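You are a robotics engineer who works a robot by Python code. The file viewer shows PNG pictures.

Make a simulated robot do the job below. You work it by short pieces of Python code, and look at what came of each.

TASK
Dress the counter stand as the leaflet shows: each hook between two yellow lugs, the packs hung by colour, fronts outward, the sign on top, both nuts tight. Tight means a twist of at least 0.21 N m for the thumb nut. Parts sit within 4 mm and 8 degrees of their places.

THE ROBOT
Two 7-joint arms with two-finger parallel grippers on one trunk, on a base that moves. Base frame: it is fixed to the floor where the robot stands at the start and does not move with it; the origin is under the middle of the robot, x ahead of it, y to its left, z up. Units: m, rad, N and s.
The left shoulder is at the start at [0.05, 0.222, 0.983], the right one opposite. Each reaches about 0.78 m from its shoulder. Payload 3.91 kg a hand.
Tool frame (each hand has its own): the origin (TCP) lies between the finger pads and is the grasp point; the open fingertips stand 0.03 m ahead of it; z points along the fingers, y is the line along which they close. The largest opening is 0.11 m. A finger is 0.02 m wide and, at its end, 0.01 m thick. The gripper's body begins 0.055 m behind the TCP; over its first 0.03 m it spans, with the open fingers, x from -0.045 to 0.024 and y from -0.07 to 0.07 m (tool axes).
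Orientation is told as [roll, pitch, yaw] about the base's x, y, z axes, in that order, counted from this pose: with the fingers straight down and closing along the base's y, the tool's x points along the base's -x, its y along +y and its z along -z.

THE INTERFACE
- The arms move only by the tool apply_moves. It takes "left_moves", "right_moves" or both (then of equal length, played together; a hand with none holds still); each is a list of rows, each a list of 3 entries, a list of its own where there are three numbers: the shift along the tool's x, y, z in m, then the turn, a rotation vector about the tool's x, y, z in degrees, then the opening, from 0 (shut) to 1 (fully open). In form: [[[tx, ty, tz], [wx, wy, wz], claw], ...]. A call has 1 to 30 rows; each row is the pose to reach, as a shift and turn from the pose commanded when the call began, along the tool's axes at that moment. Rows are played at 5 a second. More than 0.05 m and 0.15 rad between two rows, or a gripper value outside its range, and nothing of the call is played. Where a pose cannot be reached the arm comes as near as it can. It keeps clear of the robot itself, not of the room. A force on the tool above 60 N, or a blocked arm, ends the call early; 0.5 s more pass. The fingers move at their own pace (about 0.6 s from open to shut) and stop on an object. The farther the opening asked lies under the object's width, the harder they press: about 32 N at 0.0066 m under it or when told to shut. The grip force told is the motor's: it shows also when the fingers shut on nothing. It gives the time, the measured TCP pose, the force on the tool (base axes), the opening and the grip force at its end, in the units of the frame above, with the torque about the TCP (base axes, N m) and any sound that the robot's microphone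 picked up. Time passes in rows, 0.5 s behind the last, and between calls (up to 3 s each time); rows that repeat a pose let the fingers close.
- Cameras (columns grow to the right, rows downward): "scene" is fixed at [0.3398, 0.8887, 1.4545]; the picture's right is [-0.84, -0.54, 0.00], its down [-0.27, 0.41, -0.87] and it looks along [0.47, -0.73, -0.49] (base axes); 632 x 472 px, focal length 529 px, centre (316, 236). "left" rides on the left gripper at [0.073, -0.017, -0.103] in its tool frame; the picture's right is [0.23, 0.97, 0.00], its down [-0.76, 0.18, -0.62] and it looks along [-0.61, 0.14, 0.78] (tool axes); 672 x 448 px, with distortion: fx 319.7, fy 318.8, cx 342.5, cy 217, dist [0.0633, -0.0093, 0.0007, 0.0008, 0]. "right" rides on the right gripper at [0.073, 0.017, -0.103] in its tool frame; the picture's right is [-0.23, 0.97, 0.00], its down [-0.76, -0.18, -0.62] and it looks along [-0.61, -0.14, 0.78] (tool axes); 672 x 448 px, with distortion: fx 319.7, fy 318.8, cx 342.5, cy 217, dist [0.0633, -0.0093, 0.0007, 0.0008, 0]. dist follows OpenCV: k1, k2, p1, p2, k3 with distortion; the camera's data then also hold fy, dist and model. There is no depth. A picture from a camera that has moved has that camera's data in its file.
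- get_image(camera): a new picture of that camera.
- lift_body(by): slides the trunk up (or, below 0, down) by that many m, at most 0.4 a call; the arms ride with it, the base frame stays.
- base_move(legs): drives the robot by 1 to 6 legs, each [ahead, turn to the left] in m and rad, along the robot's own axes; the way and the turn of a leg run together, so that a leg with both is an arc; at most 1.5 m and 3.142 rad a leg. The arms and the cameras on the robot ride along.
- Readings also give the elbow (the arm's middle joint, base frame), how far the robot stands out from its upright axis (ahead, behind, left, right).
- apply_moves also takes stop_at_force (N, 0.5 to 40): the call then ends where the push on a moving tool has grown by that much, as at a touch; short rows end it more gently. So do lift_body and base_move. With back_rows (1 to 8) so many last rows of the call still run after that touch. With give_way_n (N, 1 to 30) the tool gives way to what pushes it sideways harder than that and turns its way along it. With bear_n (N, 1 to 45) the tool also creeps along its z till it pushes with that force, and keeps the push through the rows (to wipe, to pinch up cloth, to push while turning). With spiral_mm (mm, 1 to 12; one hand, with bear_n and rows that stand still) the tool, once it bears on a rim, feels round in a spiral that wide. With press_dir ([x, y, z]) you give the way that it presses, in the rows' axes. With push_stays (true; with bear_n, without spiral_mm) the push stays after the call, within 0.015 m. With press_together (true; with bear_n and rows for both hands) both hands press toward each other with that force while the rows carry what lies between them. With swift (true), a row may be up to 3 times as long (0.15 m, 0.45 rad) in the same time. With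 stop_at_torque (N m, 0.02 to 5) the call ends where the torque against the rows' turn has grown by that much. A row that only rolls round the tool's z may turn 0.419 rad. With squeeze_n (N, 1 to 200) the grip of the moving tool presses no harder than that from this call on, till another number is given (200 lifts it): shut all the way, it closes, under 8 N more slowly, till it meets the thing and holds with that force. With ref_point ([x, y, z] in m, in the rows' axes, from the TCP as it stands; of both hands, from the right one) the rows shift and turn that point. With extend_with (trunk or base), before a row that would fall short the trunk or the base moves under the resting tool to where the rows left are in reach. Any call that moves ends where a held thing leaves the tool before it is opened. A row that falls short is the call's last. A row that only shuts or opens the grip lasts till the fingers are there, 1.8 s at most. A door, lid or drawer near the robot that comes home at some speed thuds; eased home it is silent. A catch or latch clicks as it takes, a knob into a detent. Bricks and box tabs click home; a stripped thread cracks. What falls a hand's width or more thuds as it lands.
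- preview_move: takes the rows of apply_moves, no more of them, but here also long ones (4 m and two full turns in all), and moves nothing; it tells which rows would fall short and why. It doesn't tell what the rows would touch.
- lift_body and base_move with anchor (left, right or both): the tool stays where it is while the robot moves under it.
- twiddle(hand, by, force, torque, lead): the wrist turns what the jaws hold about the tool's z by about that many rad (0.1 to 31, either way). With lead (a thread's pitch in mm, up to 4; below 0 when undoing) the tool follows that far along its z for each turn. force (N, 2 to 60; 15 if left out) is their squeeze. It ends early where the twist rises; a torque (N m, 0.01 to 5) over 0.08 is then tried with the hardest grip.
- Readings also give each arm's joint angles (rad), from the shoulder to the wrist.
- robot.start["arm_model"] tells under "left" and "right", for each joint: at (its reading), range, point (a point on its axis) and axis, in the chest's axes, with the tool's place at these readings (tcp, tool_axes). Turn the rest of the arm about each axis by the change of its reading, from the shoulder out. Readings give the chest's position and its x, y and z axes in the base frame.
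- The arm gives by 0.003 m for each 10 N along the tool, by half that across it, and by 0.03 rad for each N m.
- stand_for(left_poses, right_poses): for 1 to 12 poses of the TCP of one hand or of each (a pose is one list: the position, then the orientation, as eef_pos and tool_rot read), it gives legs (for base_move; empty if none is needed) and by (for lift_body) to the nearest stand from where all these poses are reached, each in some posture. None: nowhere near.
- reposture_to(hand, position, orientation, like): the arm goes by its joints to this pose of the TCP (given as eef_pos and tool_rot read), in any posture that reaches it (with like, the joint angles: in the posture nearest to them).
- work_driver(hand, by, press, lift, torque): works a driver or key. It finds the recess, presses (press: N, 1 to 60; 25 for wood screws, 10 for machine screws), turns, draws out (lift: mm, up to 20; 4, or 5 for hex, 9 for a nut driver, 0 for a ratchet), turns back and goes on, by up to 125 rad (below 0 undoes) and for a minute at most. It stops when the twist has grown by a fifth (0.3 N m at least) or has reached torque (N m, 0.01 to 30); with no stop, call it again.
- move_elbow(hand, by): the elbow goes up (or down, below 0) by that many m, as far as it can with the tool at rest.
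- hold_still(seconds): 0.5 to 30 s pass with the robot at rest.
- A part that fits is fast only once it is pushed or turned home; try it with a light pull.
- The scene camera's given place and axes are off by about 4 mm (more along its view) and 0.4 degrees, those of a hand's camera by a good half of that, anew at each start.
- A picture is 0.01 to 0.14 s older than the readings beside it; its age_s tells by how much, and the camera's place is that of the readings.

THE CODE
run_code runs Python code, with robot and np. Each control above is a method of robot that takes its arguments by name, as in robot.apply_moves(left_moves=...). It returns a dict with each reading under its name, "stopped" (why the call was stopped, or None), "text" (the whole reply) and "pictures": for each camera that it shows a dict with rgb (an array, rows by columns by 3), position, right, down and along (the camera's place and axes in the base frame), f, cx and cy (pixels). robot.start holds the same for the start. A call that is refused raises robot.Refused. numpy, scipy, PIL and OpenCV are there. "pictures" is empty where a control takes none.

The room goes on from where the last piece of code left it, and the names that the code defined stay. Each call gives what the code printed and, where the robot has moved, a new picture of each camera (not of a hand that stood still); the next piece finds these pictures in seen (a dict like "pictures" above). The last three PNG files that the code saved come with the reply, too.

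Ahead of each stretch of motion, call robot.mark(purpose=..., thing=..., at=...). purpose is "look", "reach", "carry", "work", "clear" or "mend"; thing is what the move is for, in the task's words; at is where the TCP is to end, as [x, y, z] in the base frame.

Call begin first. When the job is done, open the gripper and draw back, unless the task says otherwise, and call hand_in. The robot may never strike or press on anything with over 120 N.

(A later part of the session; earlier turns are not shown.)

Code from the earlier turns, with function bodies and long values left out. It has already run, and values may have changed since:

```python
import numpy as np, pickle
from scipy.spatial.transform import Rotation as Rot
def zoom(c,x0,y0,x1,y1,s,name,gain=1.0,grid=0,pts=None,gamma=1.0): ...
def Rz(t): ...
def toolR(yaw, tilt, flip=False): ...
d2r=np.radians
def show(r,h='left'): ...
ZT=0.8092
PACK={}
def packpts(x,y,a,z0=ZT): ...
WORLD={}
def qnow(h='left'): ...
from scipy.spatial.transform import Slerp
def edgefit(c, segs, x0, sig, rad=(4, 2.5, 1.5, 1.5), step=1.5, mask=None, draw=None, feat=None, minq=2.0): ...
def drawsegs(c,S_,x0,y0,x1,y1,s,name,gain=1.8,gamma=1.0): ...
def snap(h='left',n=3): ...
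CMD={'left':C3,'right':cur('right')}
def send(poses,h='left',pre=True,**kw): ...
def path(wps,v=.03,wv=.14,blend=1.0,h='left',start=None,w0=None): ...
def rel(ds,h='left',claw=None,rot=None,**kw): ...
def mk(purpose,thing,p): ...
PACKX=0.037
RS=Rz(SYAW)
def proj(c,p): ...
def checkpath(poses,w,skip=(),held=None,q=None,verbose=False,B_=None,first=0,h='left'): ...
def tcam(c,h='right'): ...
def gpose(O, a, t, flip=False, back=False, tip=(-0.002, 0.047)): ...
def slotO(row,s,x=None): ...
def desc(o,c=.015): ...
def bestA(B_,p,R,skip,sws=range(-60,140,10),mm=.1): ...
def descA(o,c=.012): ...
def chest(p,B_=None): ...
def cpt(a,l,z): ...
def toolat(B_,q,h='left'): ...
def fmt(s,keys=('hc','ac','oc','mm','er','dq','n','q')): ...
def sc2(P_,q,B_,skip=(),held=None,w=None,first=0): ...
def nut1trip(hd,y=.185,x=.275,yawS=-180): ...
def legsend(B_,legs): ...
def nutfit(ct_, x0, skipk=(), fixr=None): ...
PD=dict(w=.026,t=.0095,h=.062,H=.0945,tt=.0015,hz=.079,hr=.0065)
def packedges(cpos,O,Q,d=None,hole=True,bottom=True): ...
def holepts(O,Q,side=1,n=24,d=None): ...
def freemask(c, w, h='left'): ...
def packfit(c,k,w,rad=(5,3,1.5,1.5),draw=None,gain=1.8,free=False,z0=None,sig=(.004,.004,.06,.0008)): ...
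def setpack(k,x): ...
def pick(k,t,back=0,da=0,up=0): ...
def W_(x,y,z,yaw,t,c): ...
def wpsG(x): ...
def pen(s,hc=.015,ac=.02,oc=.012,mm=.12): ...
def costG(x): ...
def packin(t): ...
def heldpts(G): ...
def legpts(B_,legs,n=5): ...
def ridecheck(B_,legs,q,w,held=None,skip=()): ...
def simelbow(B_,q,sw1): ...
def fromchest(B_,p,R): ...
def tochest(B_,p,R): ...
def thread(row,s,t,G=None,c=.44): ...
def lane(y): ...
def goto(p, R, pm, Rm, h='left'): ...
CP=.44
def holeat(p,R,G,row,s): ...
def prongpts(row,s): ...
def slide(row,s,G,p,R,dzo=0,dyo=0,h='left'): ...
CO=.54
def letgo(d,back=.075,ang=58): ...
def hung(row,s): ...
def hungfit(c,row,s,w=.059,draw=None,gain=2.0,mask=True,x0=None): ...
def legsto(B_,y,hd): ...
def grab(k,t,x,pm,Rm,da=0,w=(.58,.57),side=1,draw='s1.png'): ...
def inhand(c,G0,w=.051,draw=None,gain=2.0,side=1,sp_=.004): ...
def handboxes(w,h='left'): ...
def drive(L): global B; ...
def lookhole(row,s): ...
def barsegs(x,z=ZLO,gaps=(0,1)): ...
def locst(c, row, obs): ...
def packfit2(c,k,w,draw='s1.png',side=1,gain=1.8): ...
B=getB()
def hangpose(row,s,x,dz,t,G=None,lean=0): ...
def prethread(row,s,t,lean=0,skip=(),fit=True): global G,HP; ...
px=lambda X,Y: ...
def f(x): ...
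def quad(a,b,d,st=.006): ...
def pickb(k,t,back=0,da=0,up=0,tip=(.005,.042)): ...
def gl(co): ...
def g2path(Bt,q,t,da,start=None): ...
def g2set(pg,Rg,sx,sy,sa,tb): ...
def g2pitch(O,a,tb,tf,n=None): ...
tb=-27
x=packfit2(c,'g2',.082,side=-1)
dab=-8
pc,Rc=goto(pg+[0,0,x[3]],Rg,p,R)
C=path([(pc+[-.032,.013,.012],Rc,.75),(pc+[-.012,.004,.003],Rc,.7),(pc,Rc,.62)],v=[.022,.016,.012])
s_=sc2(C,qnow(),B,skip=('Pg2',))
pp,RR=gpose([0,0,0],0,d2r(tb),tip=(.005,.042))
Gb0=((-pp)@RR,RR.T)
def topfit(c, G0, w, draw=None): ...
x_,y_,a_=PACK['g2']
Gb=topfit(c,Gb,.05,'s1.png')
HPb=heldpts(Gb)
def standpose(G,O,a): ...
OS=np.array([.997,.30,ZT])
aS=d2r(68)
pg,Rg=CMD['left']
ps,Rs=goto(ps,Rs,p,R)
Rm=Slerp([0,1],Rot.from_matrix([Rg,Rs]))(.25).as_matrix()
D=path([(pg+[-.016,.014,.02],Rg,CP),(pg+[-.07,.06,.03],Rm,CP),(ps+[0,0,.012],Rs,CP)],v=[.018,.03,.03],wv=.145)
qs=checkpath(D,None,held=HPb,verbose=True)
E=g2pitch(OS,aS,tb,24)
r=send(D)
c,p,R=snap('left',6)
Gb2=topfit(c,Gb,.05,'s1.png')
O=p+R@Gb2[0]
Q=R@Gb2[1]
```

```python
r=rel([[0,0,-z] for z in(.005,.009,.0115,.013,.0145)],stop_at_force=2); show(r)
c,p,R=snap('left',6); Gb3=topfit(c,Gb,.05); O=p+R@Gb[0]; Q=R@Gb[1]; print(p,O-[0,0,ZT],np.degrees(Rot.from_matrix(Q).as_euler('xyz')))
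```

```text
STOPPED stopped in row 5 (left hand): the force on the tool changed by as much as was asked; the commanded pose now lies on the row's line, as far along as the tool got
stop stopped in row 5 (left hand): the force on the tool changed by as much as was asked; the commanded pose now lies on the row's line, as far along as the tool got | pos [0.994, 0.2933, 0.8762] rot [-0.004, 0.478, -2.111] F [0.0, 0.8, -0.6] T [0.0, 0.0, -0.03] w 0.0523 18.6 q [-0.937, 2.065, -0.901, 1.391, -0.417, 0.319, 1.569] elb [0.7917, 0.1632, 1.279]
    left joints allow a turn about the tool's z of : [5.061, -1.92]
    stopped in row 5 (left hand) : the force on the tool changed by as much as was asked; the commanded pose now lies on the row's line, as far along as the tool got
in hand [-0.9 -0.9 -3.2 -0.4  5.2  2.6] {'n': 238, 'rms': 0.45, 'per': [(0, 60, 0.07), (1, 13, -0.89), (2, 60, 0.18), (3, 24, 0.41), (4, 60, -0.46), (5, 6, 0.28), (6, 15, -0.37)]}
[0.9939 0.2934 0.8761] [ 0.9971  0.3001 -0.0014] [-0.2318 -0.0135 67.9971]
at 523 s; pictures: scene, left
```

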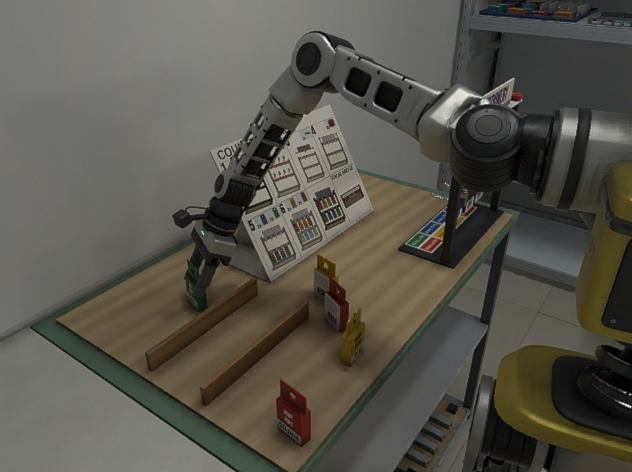

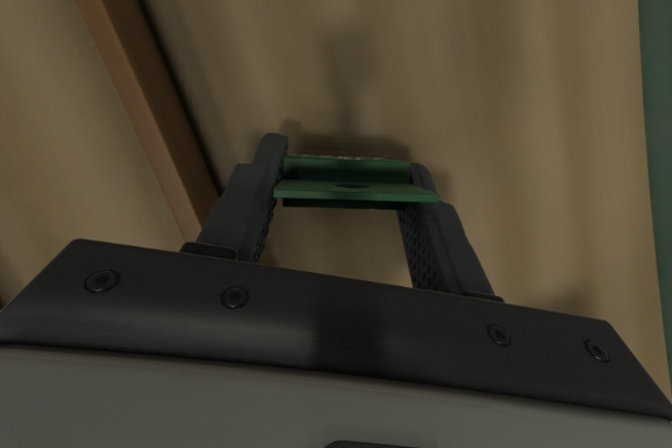

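```python
PACK['g2']=(O[0],O[1],d2r(68)); WORLD['Pg2']=packpts(*PACK['g2']); T2=24
p0,R0_=CMD['left']; pe,Re=goto(*pick('g2',T2),p,R); mk('reach','green pack',pe)
tp0=p0+R0_[:,2]*.029; tpe=pe+Re[:,2]*.029; sl=Slerp([0,1],Rot.from_matrix([R0_,Re]))
E=[(p0,R0_,.64)]
for u_i in np.linspace(0,1,8)[1:]:
    R_=sl(u_i).as_matrix(); E.append((tp0+(tpe-tp0)*u_i-R_[:,2]*.029+[0,0,.004*np.sin(np.pi*u_i)],R_,.64-.04*u_i))
checkpath(E,None,verbose=True); s_=sc2(E,qnow(),B,first=0); assert s_['hc']>.004 and s_['ac']>.03 and s_['er']<.002
r=send(E); show(r)
c,p,R=snap('left',6); x=packfit2(c,'g2',.066)
```

```text
0 [0.995 0.293 0.877] [-0.93  2.06 -0.9   1.38 -0.42  0.33  1.56] sw-19 (0.0063, 'Pg2', 'tip-') (0.0645, 'leaf', 'fore') (9,)
1 [0.996 0.295 0.881] [-0.65  1.98 -1.06  1.34 -0.36  0.41  1.39] sw-10 (0.0061, 'Pg2', 'tip-') (0.076, 'leaf', 'fore') (9,)
2 [0.997 0.297 0.885] [-0.39  1.93 -1.23  1.27 -0.24  0.51  1.21] sw-4 (0.0059, 'Pg2', 'tip-') (0.0899, 'leaf', 'fore') (9,)
3 [0.998 0.3   0.887] [-0.19  1.89 -1.39  1.19 -0.09  0.62  1.03] sw-1 (0.0058, 'Pg2', 'tip-') (0.1061, 'leaf', 'fore') (9,)
4 [0.999 0.302 0.888] [-0.05  1.84 -1.53  1.09  0.07  0.76  0.89] sw-1 (0.0057, 'Pg2', 'tip-') (0.1241, 'leaf', 'fore') (9,)
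5 [1.    0.304 0.887] [ 0.03  1.78 -1.66  0.96  0.24  0.92  0.77] sw-3 (0.0056, 'Pg2', 'tip-') (0.1262, 'Pg2', 'fore') (9,)
6 [1.001 0.307 0.886] [ 0.08  1.69 -1.81  0.8   0.44  1.11  0.69] sw-10 (0.0057, 'Pg2', 'tip-') (0.1267, 'Pg2', 'fore') (9,)
7 [1.002 0.309 0.884] [ 0.02  1.55 -1.98  0.57  0.75  1.35  0.64] sw-23 (0.0058, 'Pg2', 'tip-') (0.1277, 'Pg2', 'fore') (9,)
rows 8 hand (0.0056, 'Pg2', 'tip-', 5) arm (0.0645, 'leaf', 'fore', 0) held (9,) margin 0.22 short 0.000 end sw -23 [ 0.02  1.55 -1.98  0.57  0.75  1.35  0.64]
stop None | pos [1.0007, 0.3086, 0.8845] rot [0.002, -0.423, -1.956] F [-0.1, -0.4, -0.3] T [-0.02, 0.01, 0.02] w 0.0662 0.0 q [0.065, 1.566, -2.007, 0.599, 0.737, 1.337, 0.635] elb [0.7963, 0.2826, 1.196]
    left joints allow a turn about the tool's z of : [3.491, -2.269]
g2 [-0.1  1.1  3.7  0.3] {'n': 248, 'rms': 0.22, 'per': [(0, 58, -0.15), (1, 34, 0.1), (2, 56, 0.04), (3, 32, -0.04), (4, 21, -0.18), (6, 47, -0.01)]}
at 526 s; pictures: scene, left, s1.png
```

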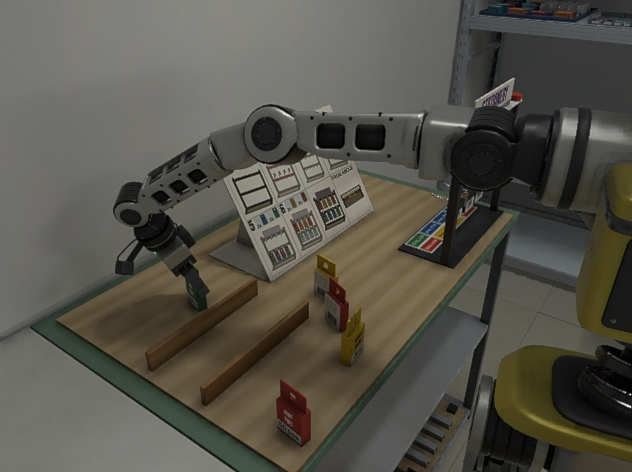

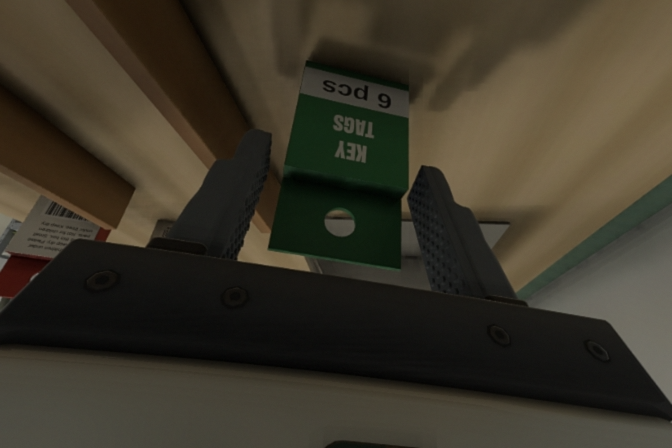

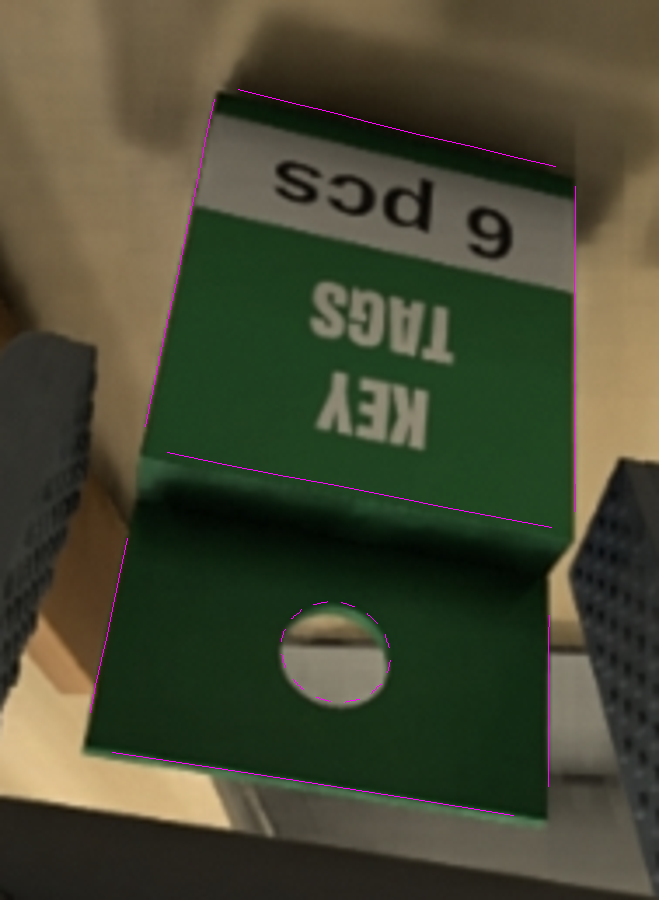

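```python
setpack('g2',x); pg,Rg=pick('g2',T2); pc,Rc=goto(pg+[0,0,x[3]],Rg,p,R); print(pc-CMD['left'][0])
r=send([(pc,Rc,CP)]); show(r); WORLD.pop('Pg2',None)
c,p,R=snap('left',6); G=inhand(c,packin(T2),draw='s1.png'); HP=heldpts(G)
pg,Rg=CMD['left']; lean=6
pM,RM=hangpose(0,0,.14,.07,T2,G,lean); pt,Rt=hangpose(0,0,.086,.005,T2,G,lean); pe,Re=hangpose(0,0,PACKX,-.003,T2,G,lean)
for yB,hd in((.225,-79),(.225,-92),(.15,-92),(.1,-92),(.07,-92)):
    L=[(0,d2r(hd)-B[2]),(B[1]-yB,0)]; Bp=legpts(B,L)[-1]; pA,RA=fromchest(B,*tochest(Bp,pM,RM))
    P2=path([(pg+[-.008,0,.06],Rg,CP),(np.array([.92,.27,1.0]),toolR(d2r(226),d2r(28)),CP),(pA,RA,CP)],v=[.025,.035,.035],wv=.148)
    s1=sc2(P2,qnow(),B,held=HP,first=2); rc=ridecheck(B,L,s1['q'],.051,HP)
    P3=path([(pt+RS@[.012,0,.006],Rt,CP),(pt,Rt,CP),(pe,Re,CP)],v=[.028,.012,.012],start=(pM,RM))
    print(yB,hd,fmt(s1),rc[1:]); checkpath(P3,None,q=s1['q'],B_=Bp)
```

```text
[ 0.0003  0.0017 -0.0015]
stop None | pos [1.002, 0.3102, 0.8834] rot [0.002, -0.423, -1.956] F [-0.9, 0.0, 3.4] T [-0.08, 0.07, 0.01] w 0.0512 12.1 q [0.051, 1.553, -2.018, 0.578, 0.759, 1.351, 0.635] elb [0.7964, 0.2803, 1.1907]
    left joints allow a turn about the tool's z of : [3.491, -2.269]
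in hand [ 0.6  0.4 -2.   3.4 -7.1 -2.1 -0.2 -0.1  0.4] 0.32 270
0.225 -79 {'hc': 0.042, 'ac': 0.107, 'oc': 0.032, 'mm': 0.018, 'er': 0.0, 'dq': 0.166, 'n': 19, 'q': [-1.134, 2.493, 0.032, 0.902, 0.086, 1.41, 0.77]} ((0.0642, 'Ha0', 'box'), (0.1328, 'Ha0', 'fore'), (0.0509, 'Hb1'))
rows 8 hand (0.0061, 'Pb2', 'fin+', 7) arm (0.0205, 'Ha0', 'fore', 7) held (9,) margin 0.00 short 0.006 end sw 19 [-1.12  2.57  0.09  1.31  0.11  0.99  0.82]
0.225 -92 {'hc': 0.038, 'ac': 0.09, 'oc': 0.032, 'mm': 0.36, 'er': 0.0, 'dq': 0.168, 'n': 15, 'q': [-0.783, 2.206, -0.261, 1.143, -0.031, 1.309, 0.749]} ((0.0642, 'Ha0', 'box'), (0.1169, 'leaf', 'fore'), (0.0509, 'Hb1'))
rows 8 hand (0.0061, 'Pb2', 'fin+', 7) arm (0.021, 'Ha0', 'fore', 7) held (9,) margin 0.26 short 0.000 end sw 22 [-0.86  2.27 -0.17  1.52  0.01  0.9   0.8 ]
0.15 -92 {'hc': 0.042, 'ac': 0.1, 'oc': 0.032, 'mm': 0.369, 'er': 0.0, 'dq': 0.16, 'n': 13, 'q': [-0.451, 2.197, -0.605, 1.423, -0.066, 1.198, 0.651]} ((0.0642, 'Ha0', 'box'), (0.1259, 'leaf', 'fore'), (0.0509, 'Hb1'))
rows 8 hand (0.0061, 'Pb2', 'fin+', 7) arm (0.0213, 'Ha0', 'fore', 7) held (9,) margin 0.37 short 0.000 end sw 22 [-0.59  2.2  -0.45  1.77 -0.07  0.78  0.73]
0.1 -92 {'hc': 0.042, 'ac': 0.109, 'oc': 0.03, 'mm': 0.334, 'er': 0.0, 'dq': 0.144, 'n': 12, 'q': [-0.297, 2.231, -0.827, 1.56, -0.052, 1.148, 0.546]} ((0.0642, 'Ha0', 'box'), (0.132, 'leaf', 'fore'), (0.0509, 'Hb1'))
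rows 8 hand (0.0061, 'Pb2', 'fin+', 7) arm (0.0213, 'Ha0', 'fore', 7) held (9,) margin 0.36 short 0.000 end sw 20 [-0.42  2.19 -0.67  1.9  -0.08  0.72  0.64]
0.07 -92 {'hc': 0.042, 'ac': 0.117, 'oc': 0.029, 'mm': 0.31, 'er': 0.0, 'dq': 0.149, 'n': 11, 'q': [-0.226, 2.255, -0.948, 1.626, -0.042, 1.125, 0.474]} ((0.0642, 'Ha0', 'box'), (0.1194, 'nutL', 'upper'), (0.0509, 'Hb1'))
rows 8 hand (0.0061, 'Pb2', 'fin+', 7) arm (0.0213, 'Ha0', 'fore', 7) held (9,) margin 0.34 short 0.000 end sw 18 [-0.34  2.2  -0.81  1.97 -0.07  0.69  0.56]
at 527 s; pictures: scene, left, s1.png
```

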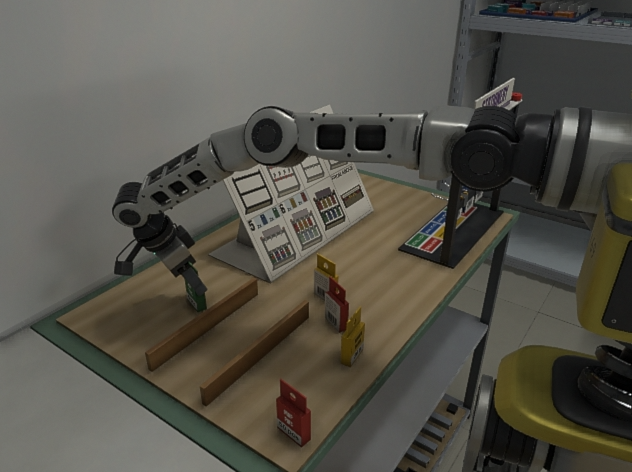

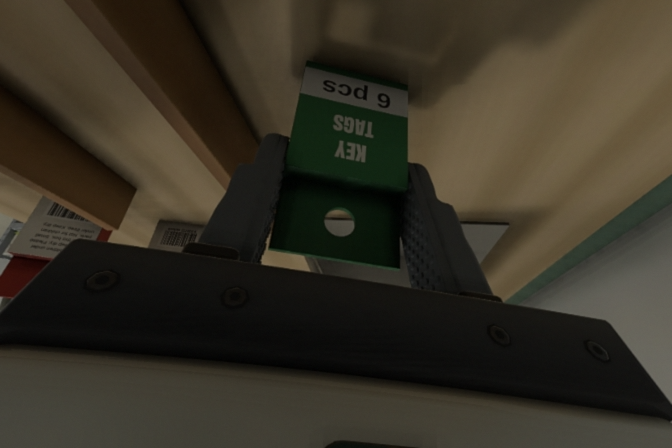

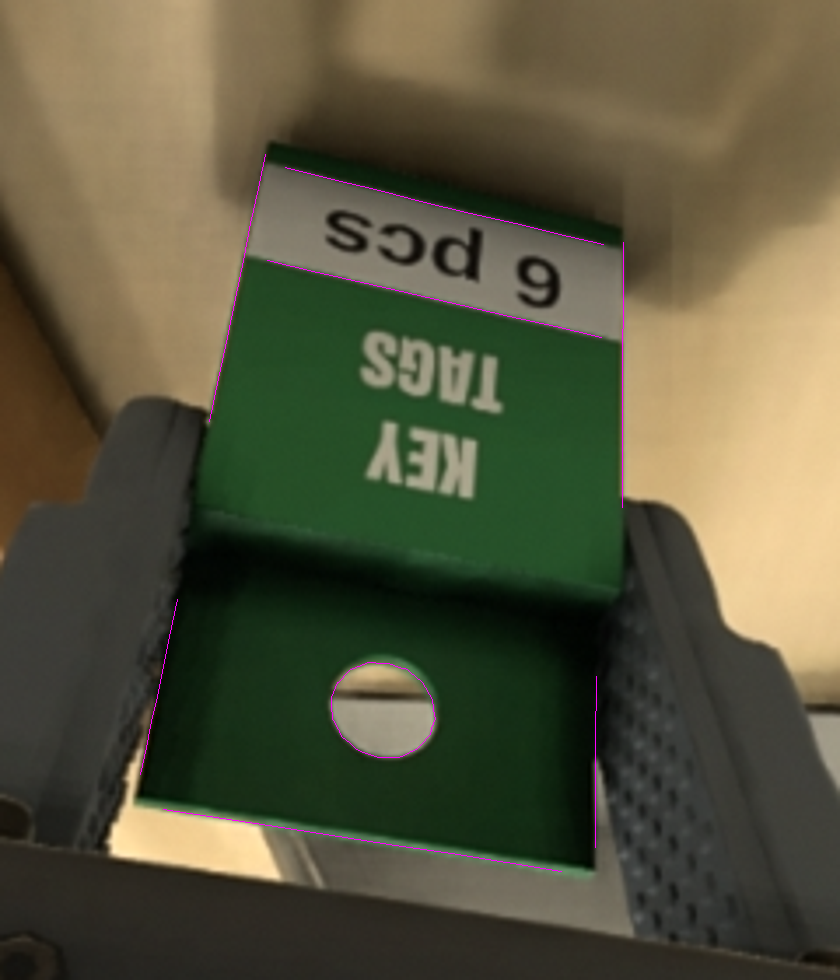

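```python
L=[(0,d2r(-92.3)-B[2])]; Bp=legpts(B,L)[-1]; pA,RA=fromchest(B,*tochest(Bp,pM,RM))
P2=path([(pg+[-.008,0,.06],Rg,CP),(np.array([.92,.27,1.0]),toolR(d2r(226),d2r(28)),CP),(pA,RA,CP)],v=[.025,.035,.035],wv=.148)
mk('carry','green pack',pe)
r=send(P2); show(r)
rc=ridecheck(B,L,qnow(),.051,HP); print(rc)
assert not r['stopped'] and rc[1][0]>.03 and rc[2][0]>.04 and rc[3][0]>.02
r=drive(L); show(r)
c,p,R=snap('left',6); G=inhand(c,G); HP=heldpts(G); print(holeat(p,R,G,0,0))
zoom(c,0,0,672,448,2,'s2.png',gain=1.8,pts=proj(c,np.vstack([prongpts(0,k) for k in range(4)])))
```

```text
stop None | pos [0.8602, -0.0436, 1.0119] rot [0.005, -0.535, -2.952] F [-0.6, -0.2, -0.3] T [0.01, 0.0, 0.02] w 0.051 12.2 q [-0.742, 2.176, -0.258, 1.154, -0.075, 1.314, 0.771] elb [0.773, 0.1439, 1.3213]
    left joints allow a turn about the tool's z of : [4.189, -2.618]
((np.float64(0.2784), np.float64(0.2249), np.float64(-1.610938899590766), 1.2162), (0.0648, 'Ha0', 'box'), (0.1171, 'leaf', 'fore'), (0.0508, 'Hb1'))
left cmd vs read (array([-0.1,  1.2,  0.8]), array([-2.8,  3.5,  3.4]))
right cmd vs read (array([-1.4,  1.4, -1.3]), array([-2.6,  0.8,  1. ]))
None [ 0.277  0.223 -1.609  1.214] -92.2 531.4
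stop None | pos [0.7845, -0.1701, 1.0095] rot [0.007, -0.534, 3.099] F [-0.5, 1.1, -0.2] T [0.0, -0.02, -0.03] w 0.051 12.1 q [-0.744, 2.175, -0.258, 1.152, -0.075, 1.314, 0.77] elb [0.7398, 0.0305, 1.3219]
in hand [-0.  -0.  -0.1 -1.  -0.9 -0.  -0.3  0.2 -0.2] 0.28 307
(array([141.2,   2.6,  70.7]), array([-0.3,  6.2,  0.3]))
at 531 s; pictures: scene, right, left, s2.png
```

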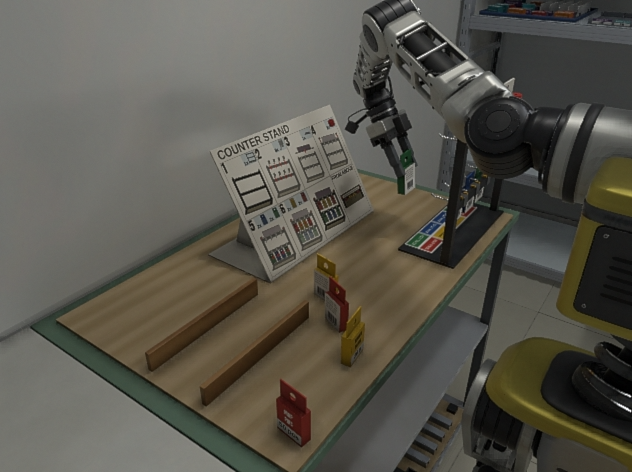

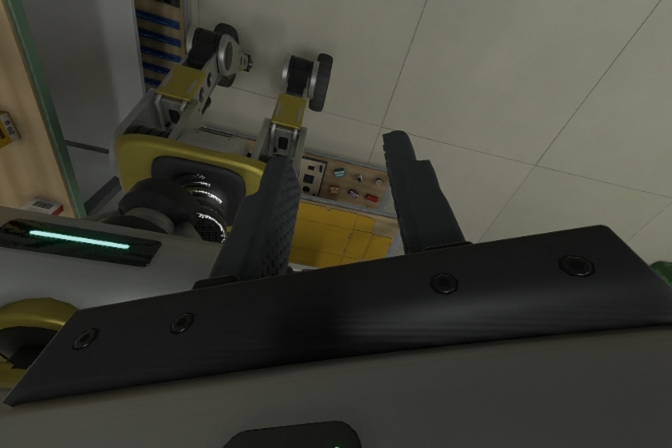

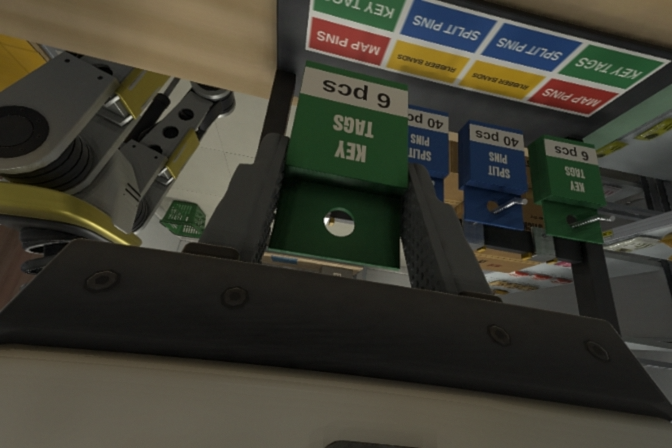

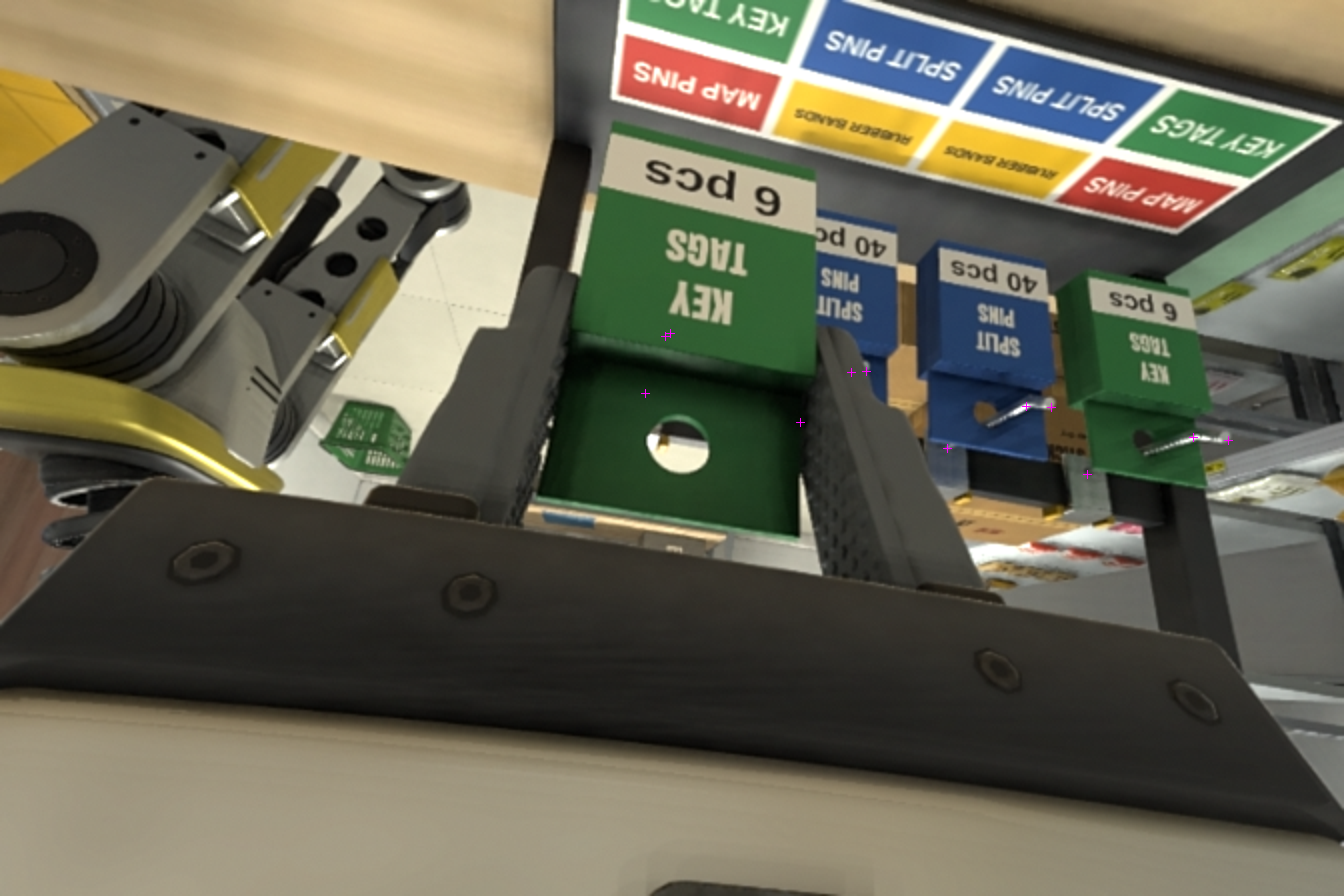

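```python
c,p,R=prethread(0,0,T2,lean,fit=False)
```

```text
rows 4 hand (0.0259, 'Hb1', 'tip-', 3) arm (0.068, 'Ha0', 'fore', 3) held (0.0123, 'Hb1', 3) margin 0.28 short 0.000 end sw 23 [-0.87  2.19 -0.17  1.34 -0.06  1.06  0.78]
stop None | pos [0.7294, -0.1704, 0.9438] rot [0.006, -0.535, 3.098] F [0.5, 1.0, -0.9] T [0.02, -0.03, 0.05] w 0.051 11.7 q [-0.866, 2.178, -0.164, 1.344, -0.063, 1.056, 0.787] elb [0.7356, 0.0151, 1.3067]
    left joints allow a turn about the tool's z of : [4.189, -2.618]
(array([85.8, -0.3,  5. ]), array([-0.2,  6.2,  0.2])) (0.0681, 'Ha0', 'fore')
at 533 s; pictures: scene, left, s1.png, s2.png
```

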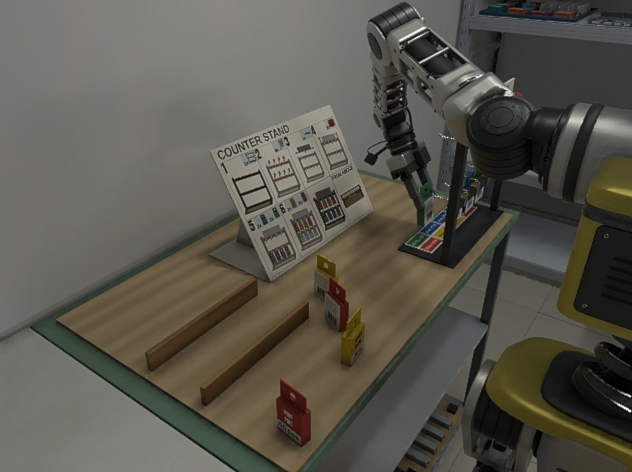

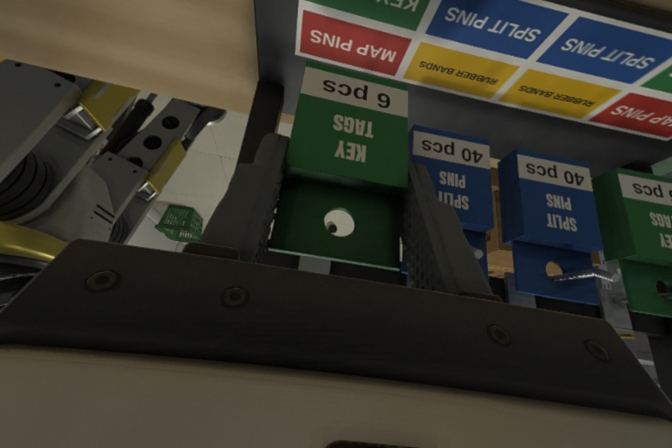

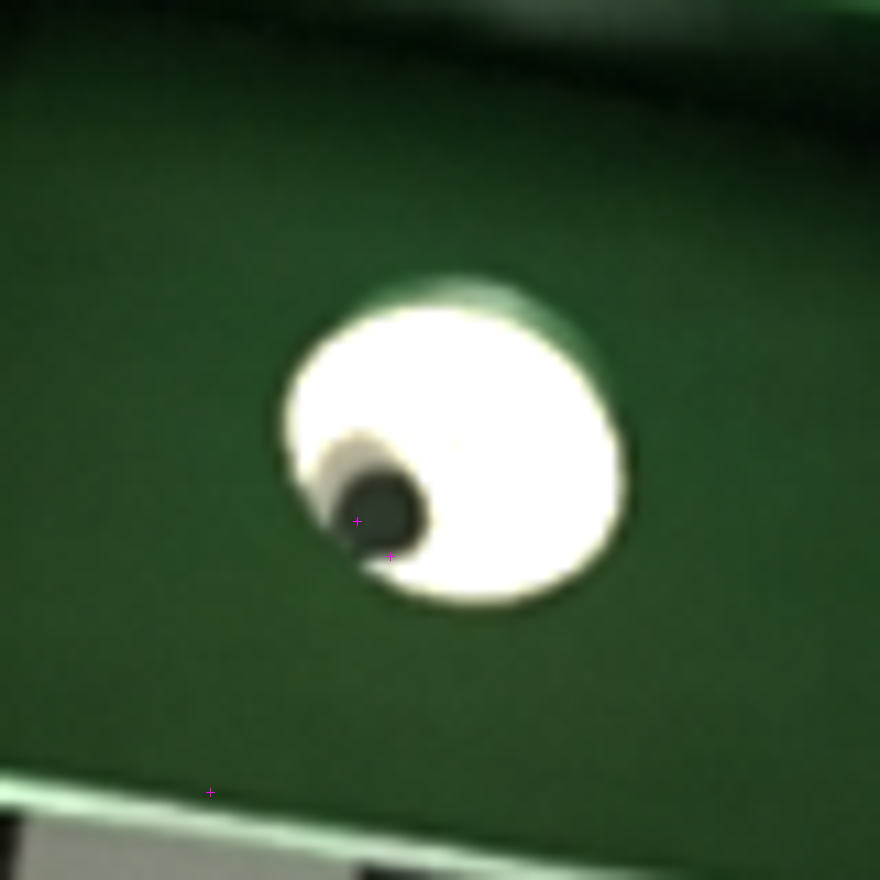

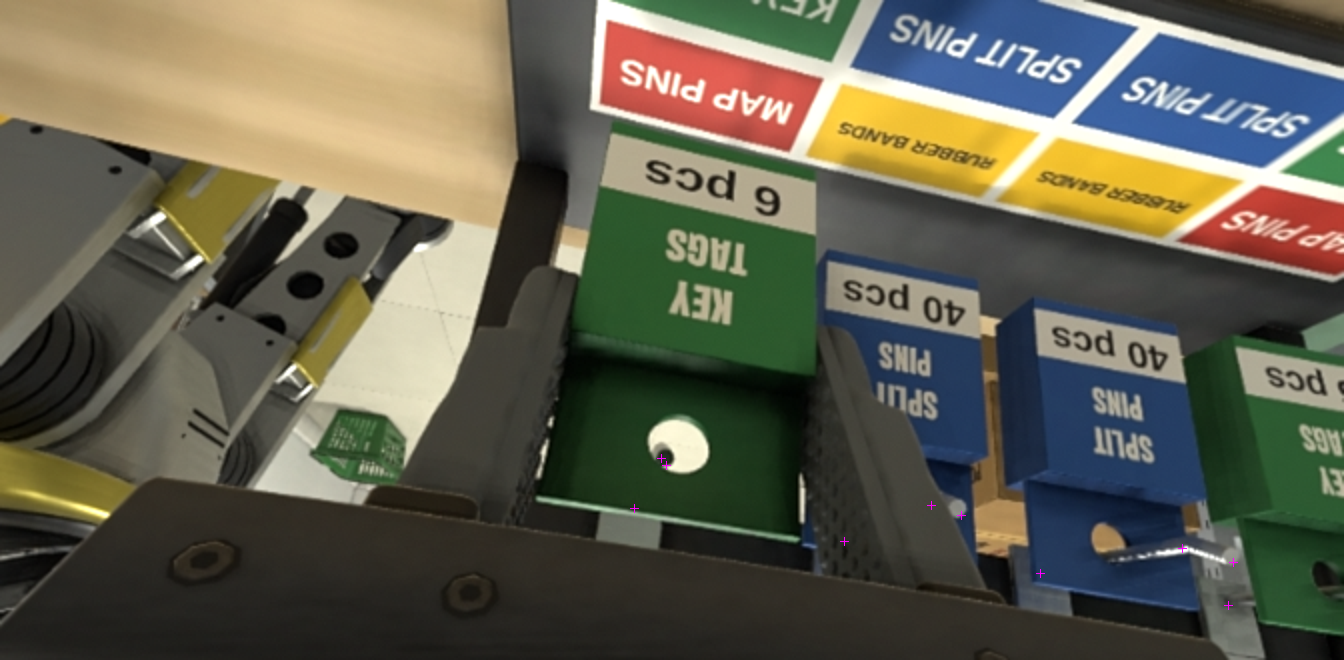

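```python
def tipat(c,p,R,X,Y):
    u=proj(c,p+R@(G[0]+G[1]@[0,0,PD['hz']])).astype(int); return np.array([u[0]-40+X/11-.5,u[1]-40+Y/11-.5])
sh=locst(c,0,[(0,2,tipat(c,p,R,381,514)),(1,2,np.array([957,508])/2-.5)])
assert np.abs(sh).max()<.003
r=slide(0,0,G,p,R,dzo=sh[2]-.0005,dyo=sh[1]); show(r)
c,p,R=lookhole(0,0)
```

```text
stand shift [-0.7  0.6 -1.9 -0.   0.   0.   0. ] sd [1.6 0.8 0.6] [-0.   0.1  0.  -0.1]
stop None | pos [0.6809, -0.1667, 0.9347] rot [0.006, -0.533, 3.098] F [0.5, -0.3, 0.5] T [-0.01, -0.02, -0.01] w 0.051 12.4 q [-0.84, 2.222, -0.155, 1.52, -0.056, 0.902, 0.841] elb [0.7335, 0.0105, 1.3199]
    left joints allow a turn about the tool's z of : [4.363, -2.443]
(array([37.4,  0.4, -4.4]), array([-0.2,  6.1,  0.2])) (0.0218, 'Ha0', 'fore')
at 535 s; pictures: scene, left, s1.png, s2.png
```

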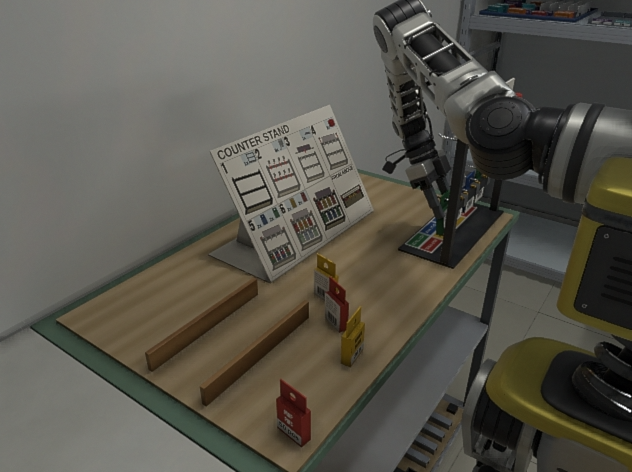

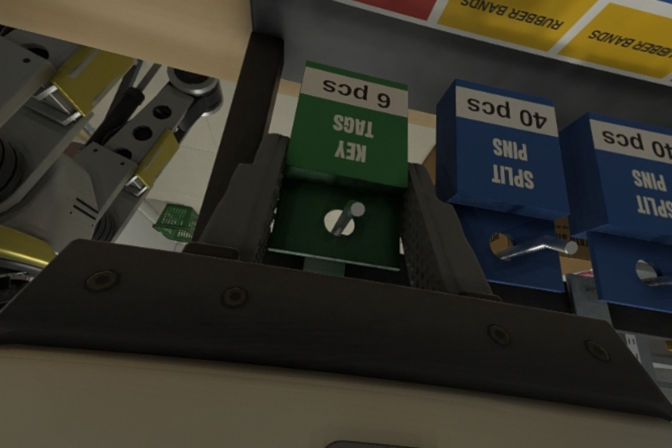

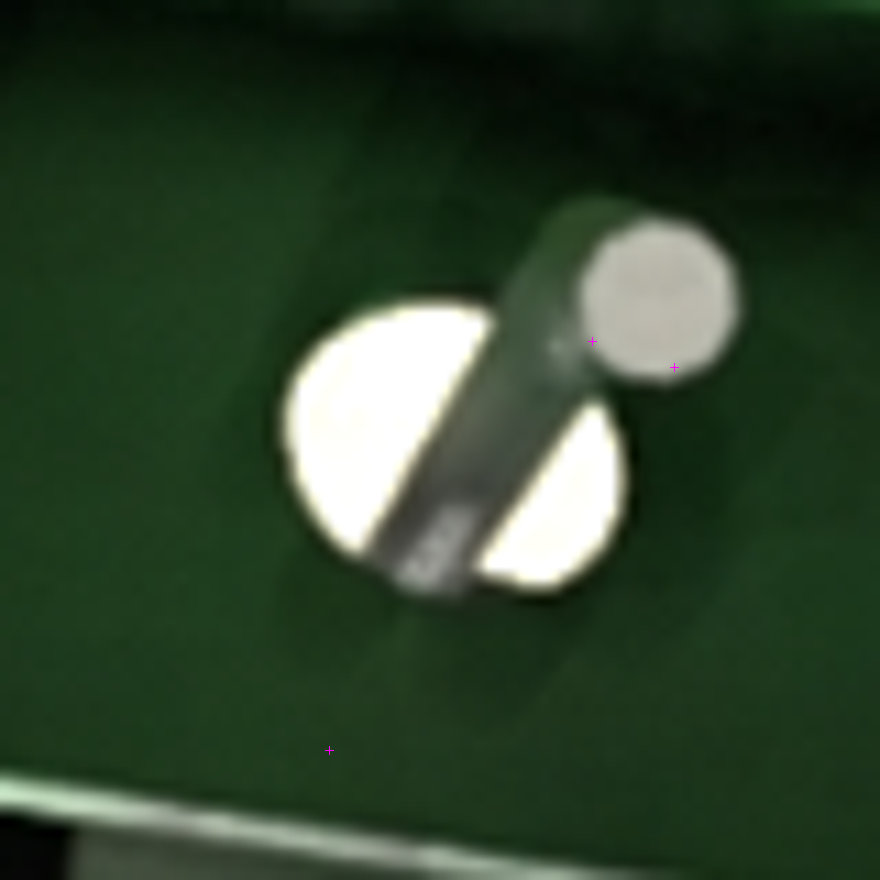

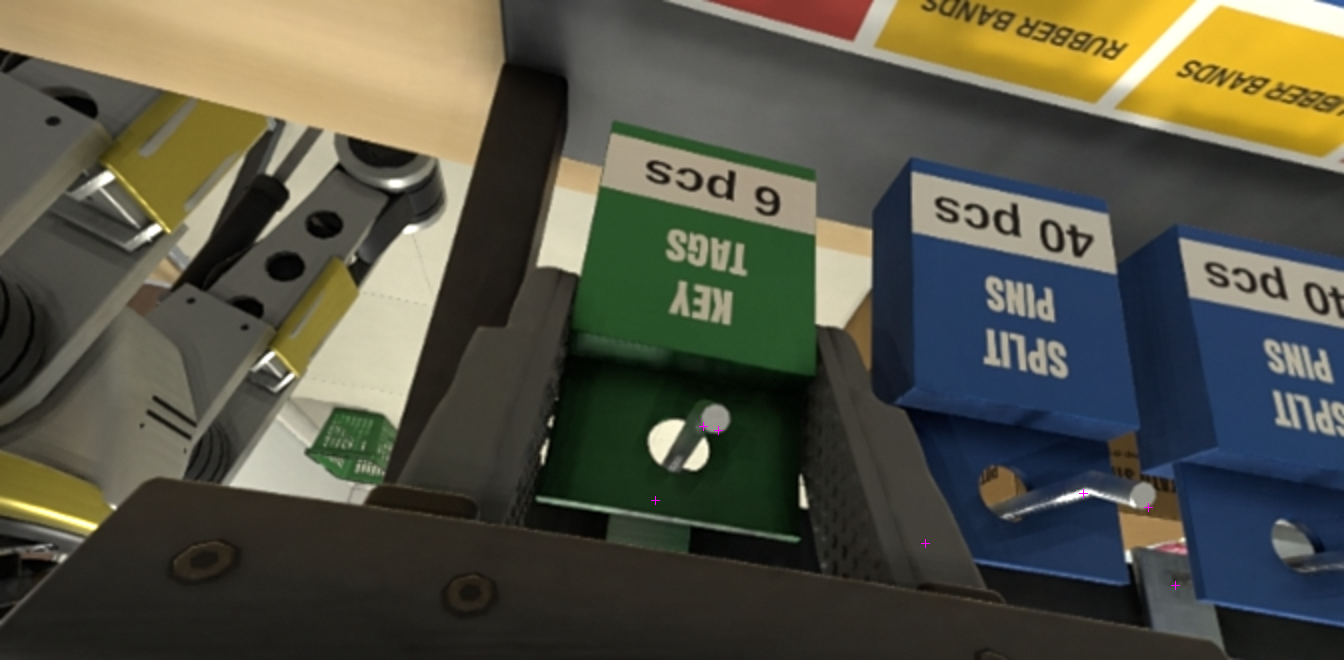

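```python
WORLD['Pg2']=hung(0,0)
LG=letgo(RS@[-.0003,-.0003,-.0012],back=.1)
q1=checkpath(LG,None,skip=('Pg2',))[-1]; print(LG[-1][0])
def yawof(R_): 
    y_=R_[:,1]; return np.degrees(np.arctan2(y_[1],y_[0]))-90   # tool yaw as in toolR
print(yawof(toolR(d2r(177),d2r(30))),yawof(toolR(d2r(75),d2r(30))))
def arc(p0,yaw0,t0,p1,yaw1,t1,c0,c1,vias=(),):
    # waypoints with yaw interpolated by distance (so turns of 180 deg go the way asked)
    P_=[np.array(p0)]+[np.array(v) for v in vias]+[np.array(p1)]
    d=np.concatenate([[0],np.cumsum([np.linalg.norm(P_[i+1]-P_[i]) for i in range(len(P_)-1)])]); d/=d[-1]
    us=sorted(set(list(d[1:])+[.33,.66])); o=[]
    for u_ in us:
        if o and u_-ul<.08 and u_ not in d: continue
        ul=u_; o.append((np.array([np.interp(u_,d,[P__[k] for P__ in P_]) for k in range(3)]),toolR(d2r(yaw0+(yaw1-yaw0)*u_),d2r(t0+(t1-t0)*u_)),c0+(c1-c0)*u_))
    return o
def reachpath(k,t,start,yaw0,t0,yaw1,vias=(),c0=CO):
    pa,Ra=pick(k,t,.06); ph=pa-Ra[:,2]*.03+[0,0,.012]
    return path(arc(start[0],yaw0,t0,ph,yaw1,t,c0,.6,vias)+[(pa,Ra,.6)],v=.035,wv=.148,start=start,w0=c0)
def carrypath(k,t,yaw0,s,G_,lean,Bn=None,Bp=None,vias=(),yaw1=177.3,start=None,up=.075):
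    pg,Rg=start or pick(k,t); pM,RM=hangpose(1,s,.13,.008,t,G_,lean); dy=0
    if Bp is not None: pM,RM=fromchest(Bn,*tochest(Bp,pM,RM)); dy=np.degrees(Bn[2]-Bp[2])
    pl=pg+[0,0,up]; W_s=arc(pl,yaw0,t,pM,yaw1+dy,t+lean,CP,CP,vias); W_s[-1]=(pM,RM,CP)
    return path([(pl,Rg,CP)]+W_s,v=[.025]+[.035]*len(W_s),wv=.148,start=(pg,Rg),w0=CP)
def hangpath(s,t,G_,lean):
    return path([(*hangpose(1,s,.086,.005,t,G_,lean),CP),(*hangpose(1,s,PACKX,-.003,t,G_,lean),CP)],v=[.025,.015],start=hangpose(1,s,.13,.008,t,G_,lean),w0=CP)
for t in(15,22,30):
    G_=packin(t); H_=heldpts(G_)
    A=reachpath('r1',t,LG[-1][:2],177.3,30,259.8,vias=[(.77,0,1.02),(.72,.3,1.0)]); A+=path([(*pick('r1',t),.6)],v=.02,start=A[-1][:2],w0=.6)
    s1=sc2(A,q1,B,skip=('Pr1',)); print(t,'reach',fmt(s1))
    Cc=carrypath('r1',t,259.8,0,G_,0,vias=[(.74,.2,1.04)]); s2=sc2(Cc,s1['q'],B,skip=('Pr1',),held=H_,first=2); print('  carry',fmt(s2))
    checkpath(hangpath(0,t,G_,0),None,q=s2['q'],B_=B)
```

```text
rows 7 hand (0.0, 'Pb2', 'fin+', 1) arm (0.0206, 'Ha0', 'fore', 0) held (9,) margin 0.30 short 0.000 end sw 25 [-0.72  2.2  -0.26  1.23 -0.09  1.26  0.8 ]
[ 0.7655 -0.1722  1.0053]
-183.0 75.00000000000003
15 reach {'hc': 0.048, 'ac': 0.129, 'oc': 9, 'mm': 0.001, 'er': 0.156, 'dq': 0.211, 'n': 24, 'q': [0.696, 2.565, -2.535, 2.003, 0.244, 0.48, 0.442]}
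  carry {'hc': 0.049, 'ac': 0.096, 'oc': 0.045, 'mm': 0.0, 'er': 0.631, 'dq': 4.119, 'n': 22, 'q': [2.967, -0.039, -2.566, 2.397, -2.862, -0.468, -1.256]}
rows 6 hand (0.0107, 'sign', 'box', 5) arm (0.2422, 'nutL', 'fore', 3) held (9,) margin 0.00 short 0.453 end sw 6 [ 2.97  0.02 -2.57  2.51 -2.86 -0.44 -1.26]
22 reach {'hc': 0.048, 'ac': 0.13, 'oc': 9, 'mm': 0.001, 'er': 0.168, 'dq': 0.213, 'n': 24, 'q': [0.757, 2.564, -2.562, 1.91, 0.267, 0.635, 0.415]}
  carry {'hc': 0.05, 'ac': 0.097, 'oc': 0.039, 'mm': 0.0, 'er': 0.475, 'dq': 5.131, 'n': 23, 'q': [2.967, 0.116, -2.566, 2.513, -2.862, -0.366, -1.29]}
rows 6 hand (0.017, 'frame', 'tip-', 5) arm (0.2367, 'nutL', 'fore', 5) held (9,) margin 0.00 short 0.455 end sw 12 [ 2.94  0.11 -2.57  2.51 -2.86 -0.33 -1.3 ]
30 reach {'hc': 0.048, 'ac': 0.13, 'oc': 9, 'mm': 0.0, 'er': 0.194, 'dq': 0.205, 'n': 25, 'q': [0.828, 2.565, -2.563, 1.808, 0.26, 0.8, 0.438]}
  carry {'hc': 0.051, 'ac': 0.14, 'oc': 0.039, 'mm': 0.0, 'er': 0.181, 'dq': 2.296, 'n': 23, 'q': [2.074, 1.441, -2.041, 1.194, -1.012, 1.749, 1.361]}
rows 6 hand (0.0173, 'frame', 'tip-', 5) arm (0.1078, 'sign', 'fore', 5) held (9,) margin 0.29 short 0.000 end sw 90 [ 2.08  1.5  -2.04  1.59 -1.02  1.57  1.65]
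at 535 s; pictures: none, as the robot has not moved
```

```python
def cyc(k,t,s,B0,q_,start,yaw0,t0,pick_b,hang_b,ypick,lean=0,vr=(),vc=(),pr=True):
    L1=[(0,d2r(-92.3)-B0[2])]*0+legsto(B0,*pick_b) if pick_b else []
    B1=legpts(B0,L1)[-1] if L1 else B0; st=toolat(B1,q_); yaw0=yaw0+np.degrees(B1[2]-B0[2])
    G_=packin(t); H_=heldpts(G_)
    A=reachpath(k,t,st,yaw0,t0,ypick,vias=vr); A+=path([(*pick(k,t),.6)],v=.02,start=A[-1][:2],w0=.6)
    s1=sc2(A,q_,B1,skip=('P'+k,))
    L2=[(0,d2r(hang_b[1])-B1[2]),(B1[1]-hang_b[0],0)] if hang_b else []
    B2=legpts(B1,L2)[-1] if L2 else B1
    Cc=carrypath(k,t,ypick,s,G_,lean,B1,B2,vias=vc); s2=sc2(Cc,s1['q'],B1,skip=('P'+k,),held=H_,first=2)
    rc=ridecheck(B1,L2,s2['q'],.051,H_,skip=('P'+k,))[1:] if L2 else None
    Hh=hangpath(s,t,G_,lean); s3=sc2(Hh,s2['q'],B2,skip=('P'+k,),first=0)
    if pr:
        f_=lambda s_:'hc%.3f ac%.3f oc%.3f mm%.2f er%.3f dq%.2f n%d'%tuple(min(s_[a],1) if a!='n' else s_[a] for a in('hc','ac','oc','mm','er','dq','n'))
        print(k,t,s,pick_b,hang_b,'\n   R',f_(s1),np.round(s1['q'],1),'\n   C',f_(s2),None if rc is None else [a[0] for a in rc],'\n   H',f_(s3),np.round(s3['q'],1))
    return B2,s3['q'],Hh[-1][:2],(s1,s2,s3)
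for hp in(-55,-62,-70):
    for hh in(None,(.223,-80),(.223,-92)):
        cyc('r1',22,0,B,q1,None,177.3,30,(.223,hp),hh,259.8,vr=[(.76,.33,1.0)],vc=[(.76,.33,1.04)])
```

```text
r1 22 0 (0.223, -55) None 
   R hc0.098 ac0.155 oc1.000 mm0.07 er0.000 dq0.20 n16 [ 0.6  2.2 -2.2  2.1  0.1  0.4  0.3] 
   C hc0.052 ac0.173 oc0.049 mm0.00 er0.095 dq0.28 n23 None 
   H hc0.017 ac0.111 oc1.000 mm0.00 er0.090 dq0.05 n6 [-1.2  2.6  1.1  1.4 -0.8  1.4  1.5]
r1 22 0 (0.223, -55) (0.223, -80) 
   R hc0.098 ac0.155 oc1.000 mm0.07 er0.000 dq0.20 n16 [ 0.6  2.2 -2.2  2.1  0.1  0.4  0.3] 
   C hc0.084 ac0.169 oc0.071 mm0.00 er0.000 dq0.20 n17 [0.0568, 0.161, 0.0488] 
   H hc0.017 ac0.090 oc1.000 mm0.00 er0.000 dq0.10 n6 [-0.7  2.6  0.   1.5 -0.2  1.1  1.1]
r1 22 0 (0.223, -55) (0.223, -92) 
   R hc0.098 ac0.155 oc1.000 mm0.07 er0.000 dq0.20 n16 [ 0.6  2.2 -2.2  2.1  0.1  0.4  0.3] 
   C hc0.112 ac0.187 oc0.069 mm0.00 er0.000 dq0.18 n15 [0.0568, 0.1626, 0.0489] 
   H hc0.017 ac0.090 oc1.000 mm0.00 er0.000 dq0.09 n6 [-0.4  2.6 -0.4  1.7  0.   1.   0.9]
r1 22 0 (0.223, -62) None 
   R hc0.088 ac0.110 oc1.000 mm0.03 er0.000 dq0.21 n17 [ 0.8  2.3 -2.4  2.   0.1  0.4  0.3] 
   C hc0.052 ac0.167 oc0.049 mm0.00 er0.046 dq1.00 n23 None 
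   H hc0.017 ac0.092 oc1.000 mm0.00 er0.039 dq0.05 n6 [-1.1  2.6  1.   1.3 -0.7  1.4  1.5]
r1 22 0 (0.223, -62) (0.223, -80) 
   R hc0.088 ac0.110 oc1.000 mm0.03 er0.000 dq0.21 n17 [ 0.8  2.3 -2.4  2.   0.1  0.4  0.3] 
   C hc0.092 ac0.176 oc0.070 mm0.00 er0.000 dq0.65 n19 [0.0568, 0.167, 0.0488] 
   H hc0.017 ac0.090 oc1.000 mm0.13 er0.000 dq0.10 n6 [-0.7  2.4  0.2  1.5 -0.4  1.1  1.3]
r1 22 0 (0.223, -62) (0.223, -92) 
   R hc0.088 ac0.110 oc1.000 mm0.03 er0.000 dq0.21 n17 [ 0.8  2.3 -2.4  2.   0.1  0.4  0.3] 
   C hc0.090 ac0.167 oc0.071 mm0.00 er0.000 dq0.62 n16 [0.0568, 0.1696, 0.0488] 
   H hc0.017 ac0.090 oc1.000 mm0.29 er0.000 dq0.09 n6 [-0.3  2.3 -0.2  1.7 -0.4  1.1  1.3]
r1 22 0 (0.223, -70) None 
   R hc0.052 ac0.102 oc1.000 mm0.00 er0.000 dq0.27 n19 [ 1.   2.5 -2.6  1.9 -0.1  0.5  0.4] 
   C hc0.052 ac0.148 oc0.049 mm0.00 er0.695 dq1.00 n23 None 
   H hc0.017 ac0.088 oc1.000 mm0.18 er0.000 dq0.12 n6 [ 1.5  0.8 -1.3  1.3 -1.3  1.7  1.7]
r1 22 0 (0.223, -70) (0.223, -80) 
   R hc0.052 ac0.102 oc1.000 mm0.00 er0.000 dq0.27 n19 [ 1.   2.5 -2.6  1.9 -0.1  0.5  0.4] 
   C hc0.112 ac0.224 oc0.070 mm0.00 er0.630 dq1.00 n21 [0.103, 0.1612, 0.1629] 
   H hc0.017 ac0.251 oc1.000 mm0.00 er0.527 dq1.00 n6 [ 3.   1.3 -2.6  0.   1.6 -2.   3. ]
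r1 22 0 (0.223, -70) (0.223, -92) 
   R hc0.052 ac0.102 oc1.000 mm0.00 er0.000 dq0.27 n19 [ 1.   2.5 -2.6  1.9 -0.1  0.5  0.4] 
   C hc0.086 ac0.000 oc0.070 mm0.00 er0.471 dq1.00 n18 [0.0091, 0.0812, 0.002] 
   H hc0.017 ac0.080 oc1.000 mm0.00 er0.441 dq0.02 n6 [-1.1  1.6 -0.1  0.1  2.9 -1.9  3. ]
at 535 s; pictures: none, as the robot has not moved
```

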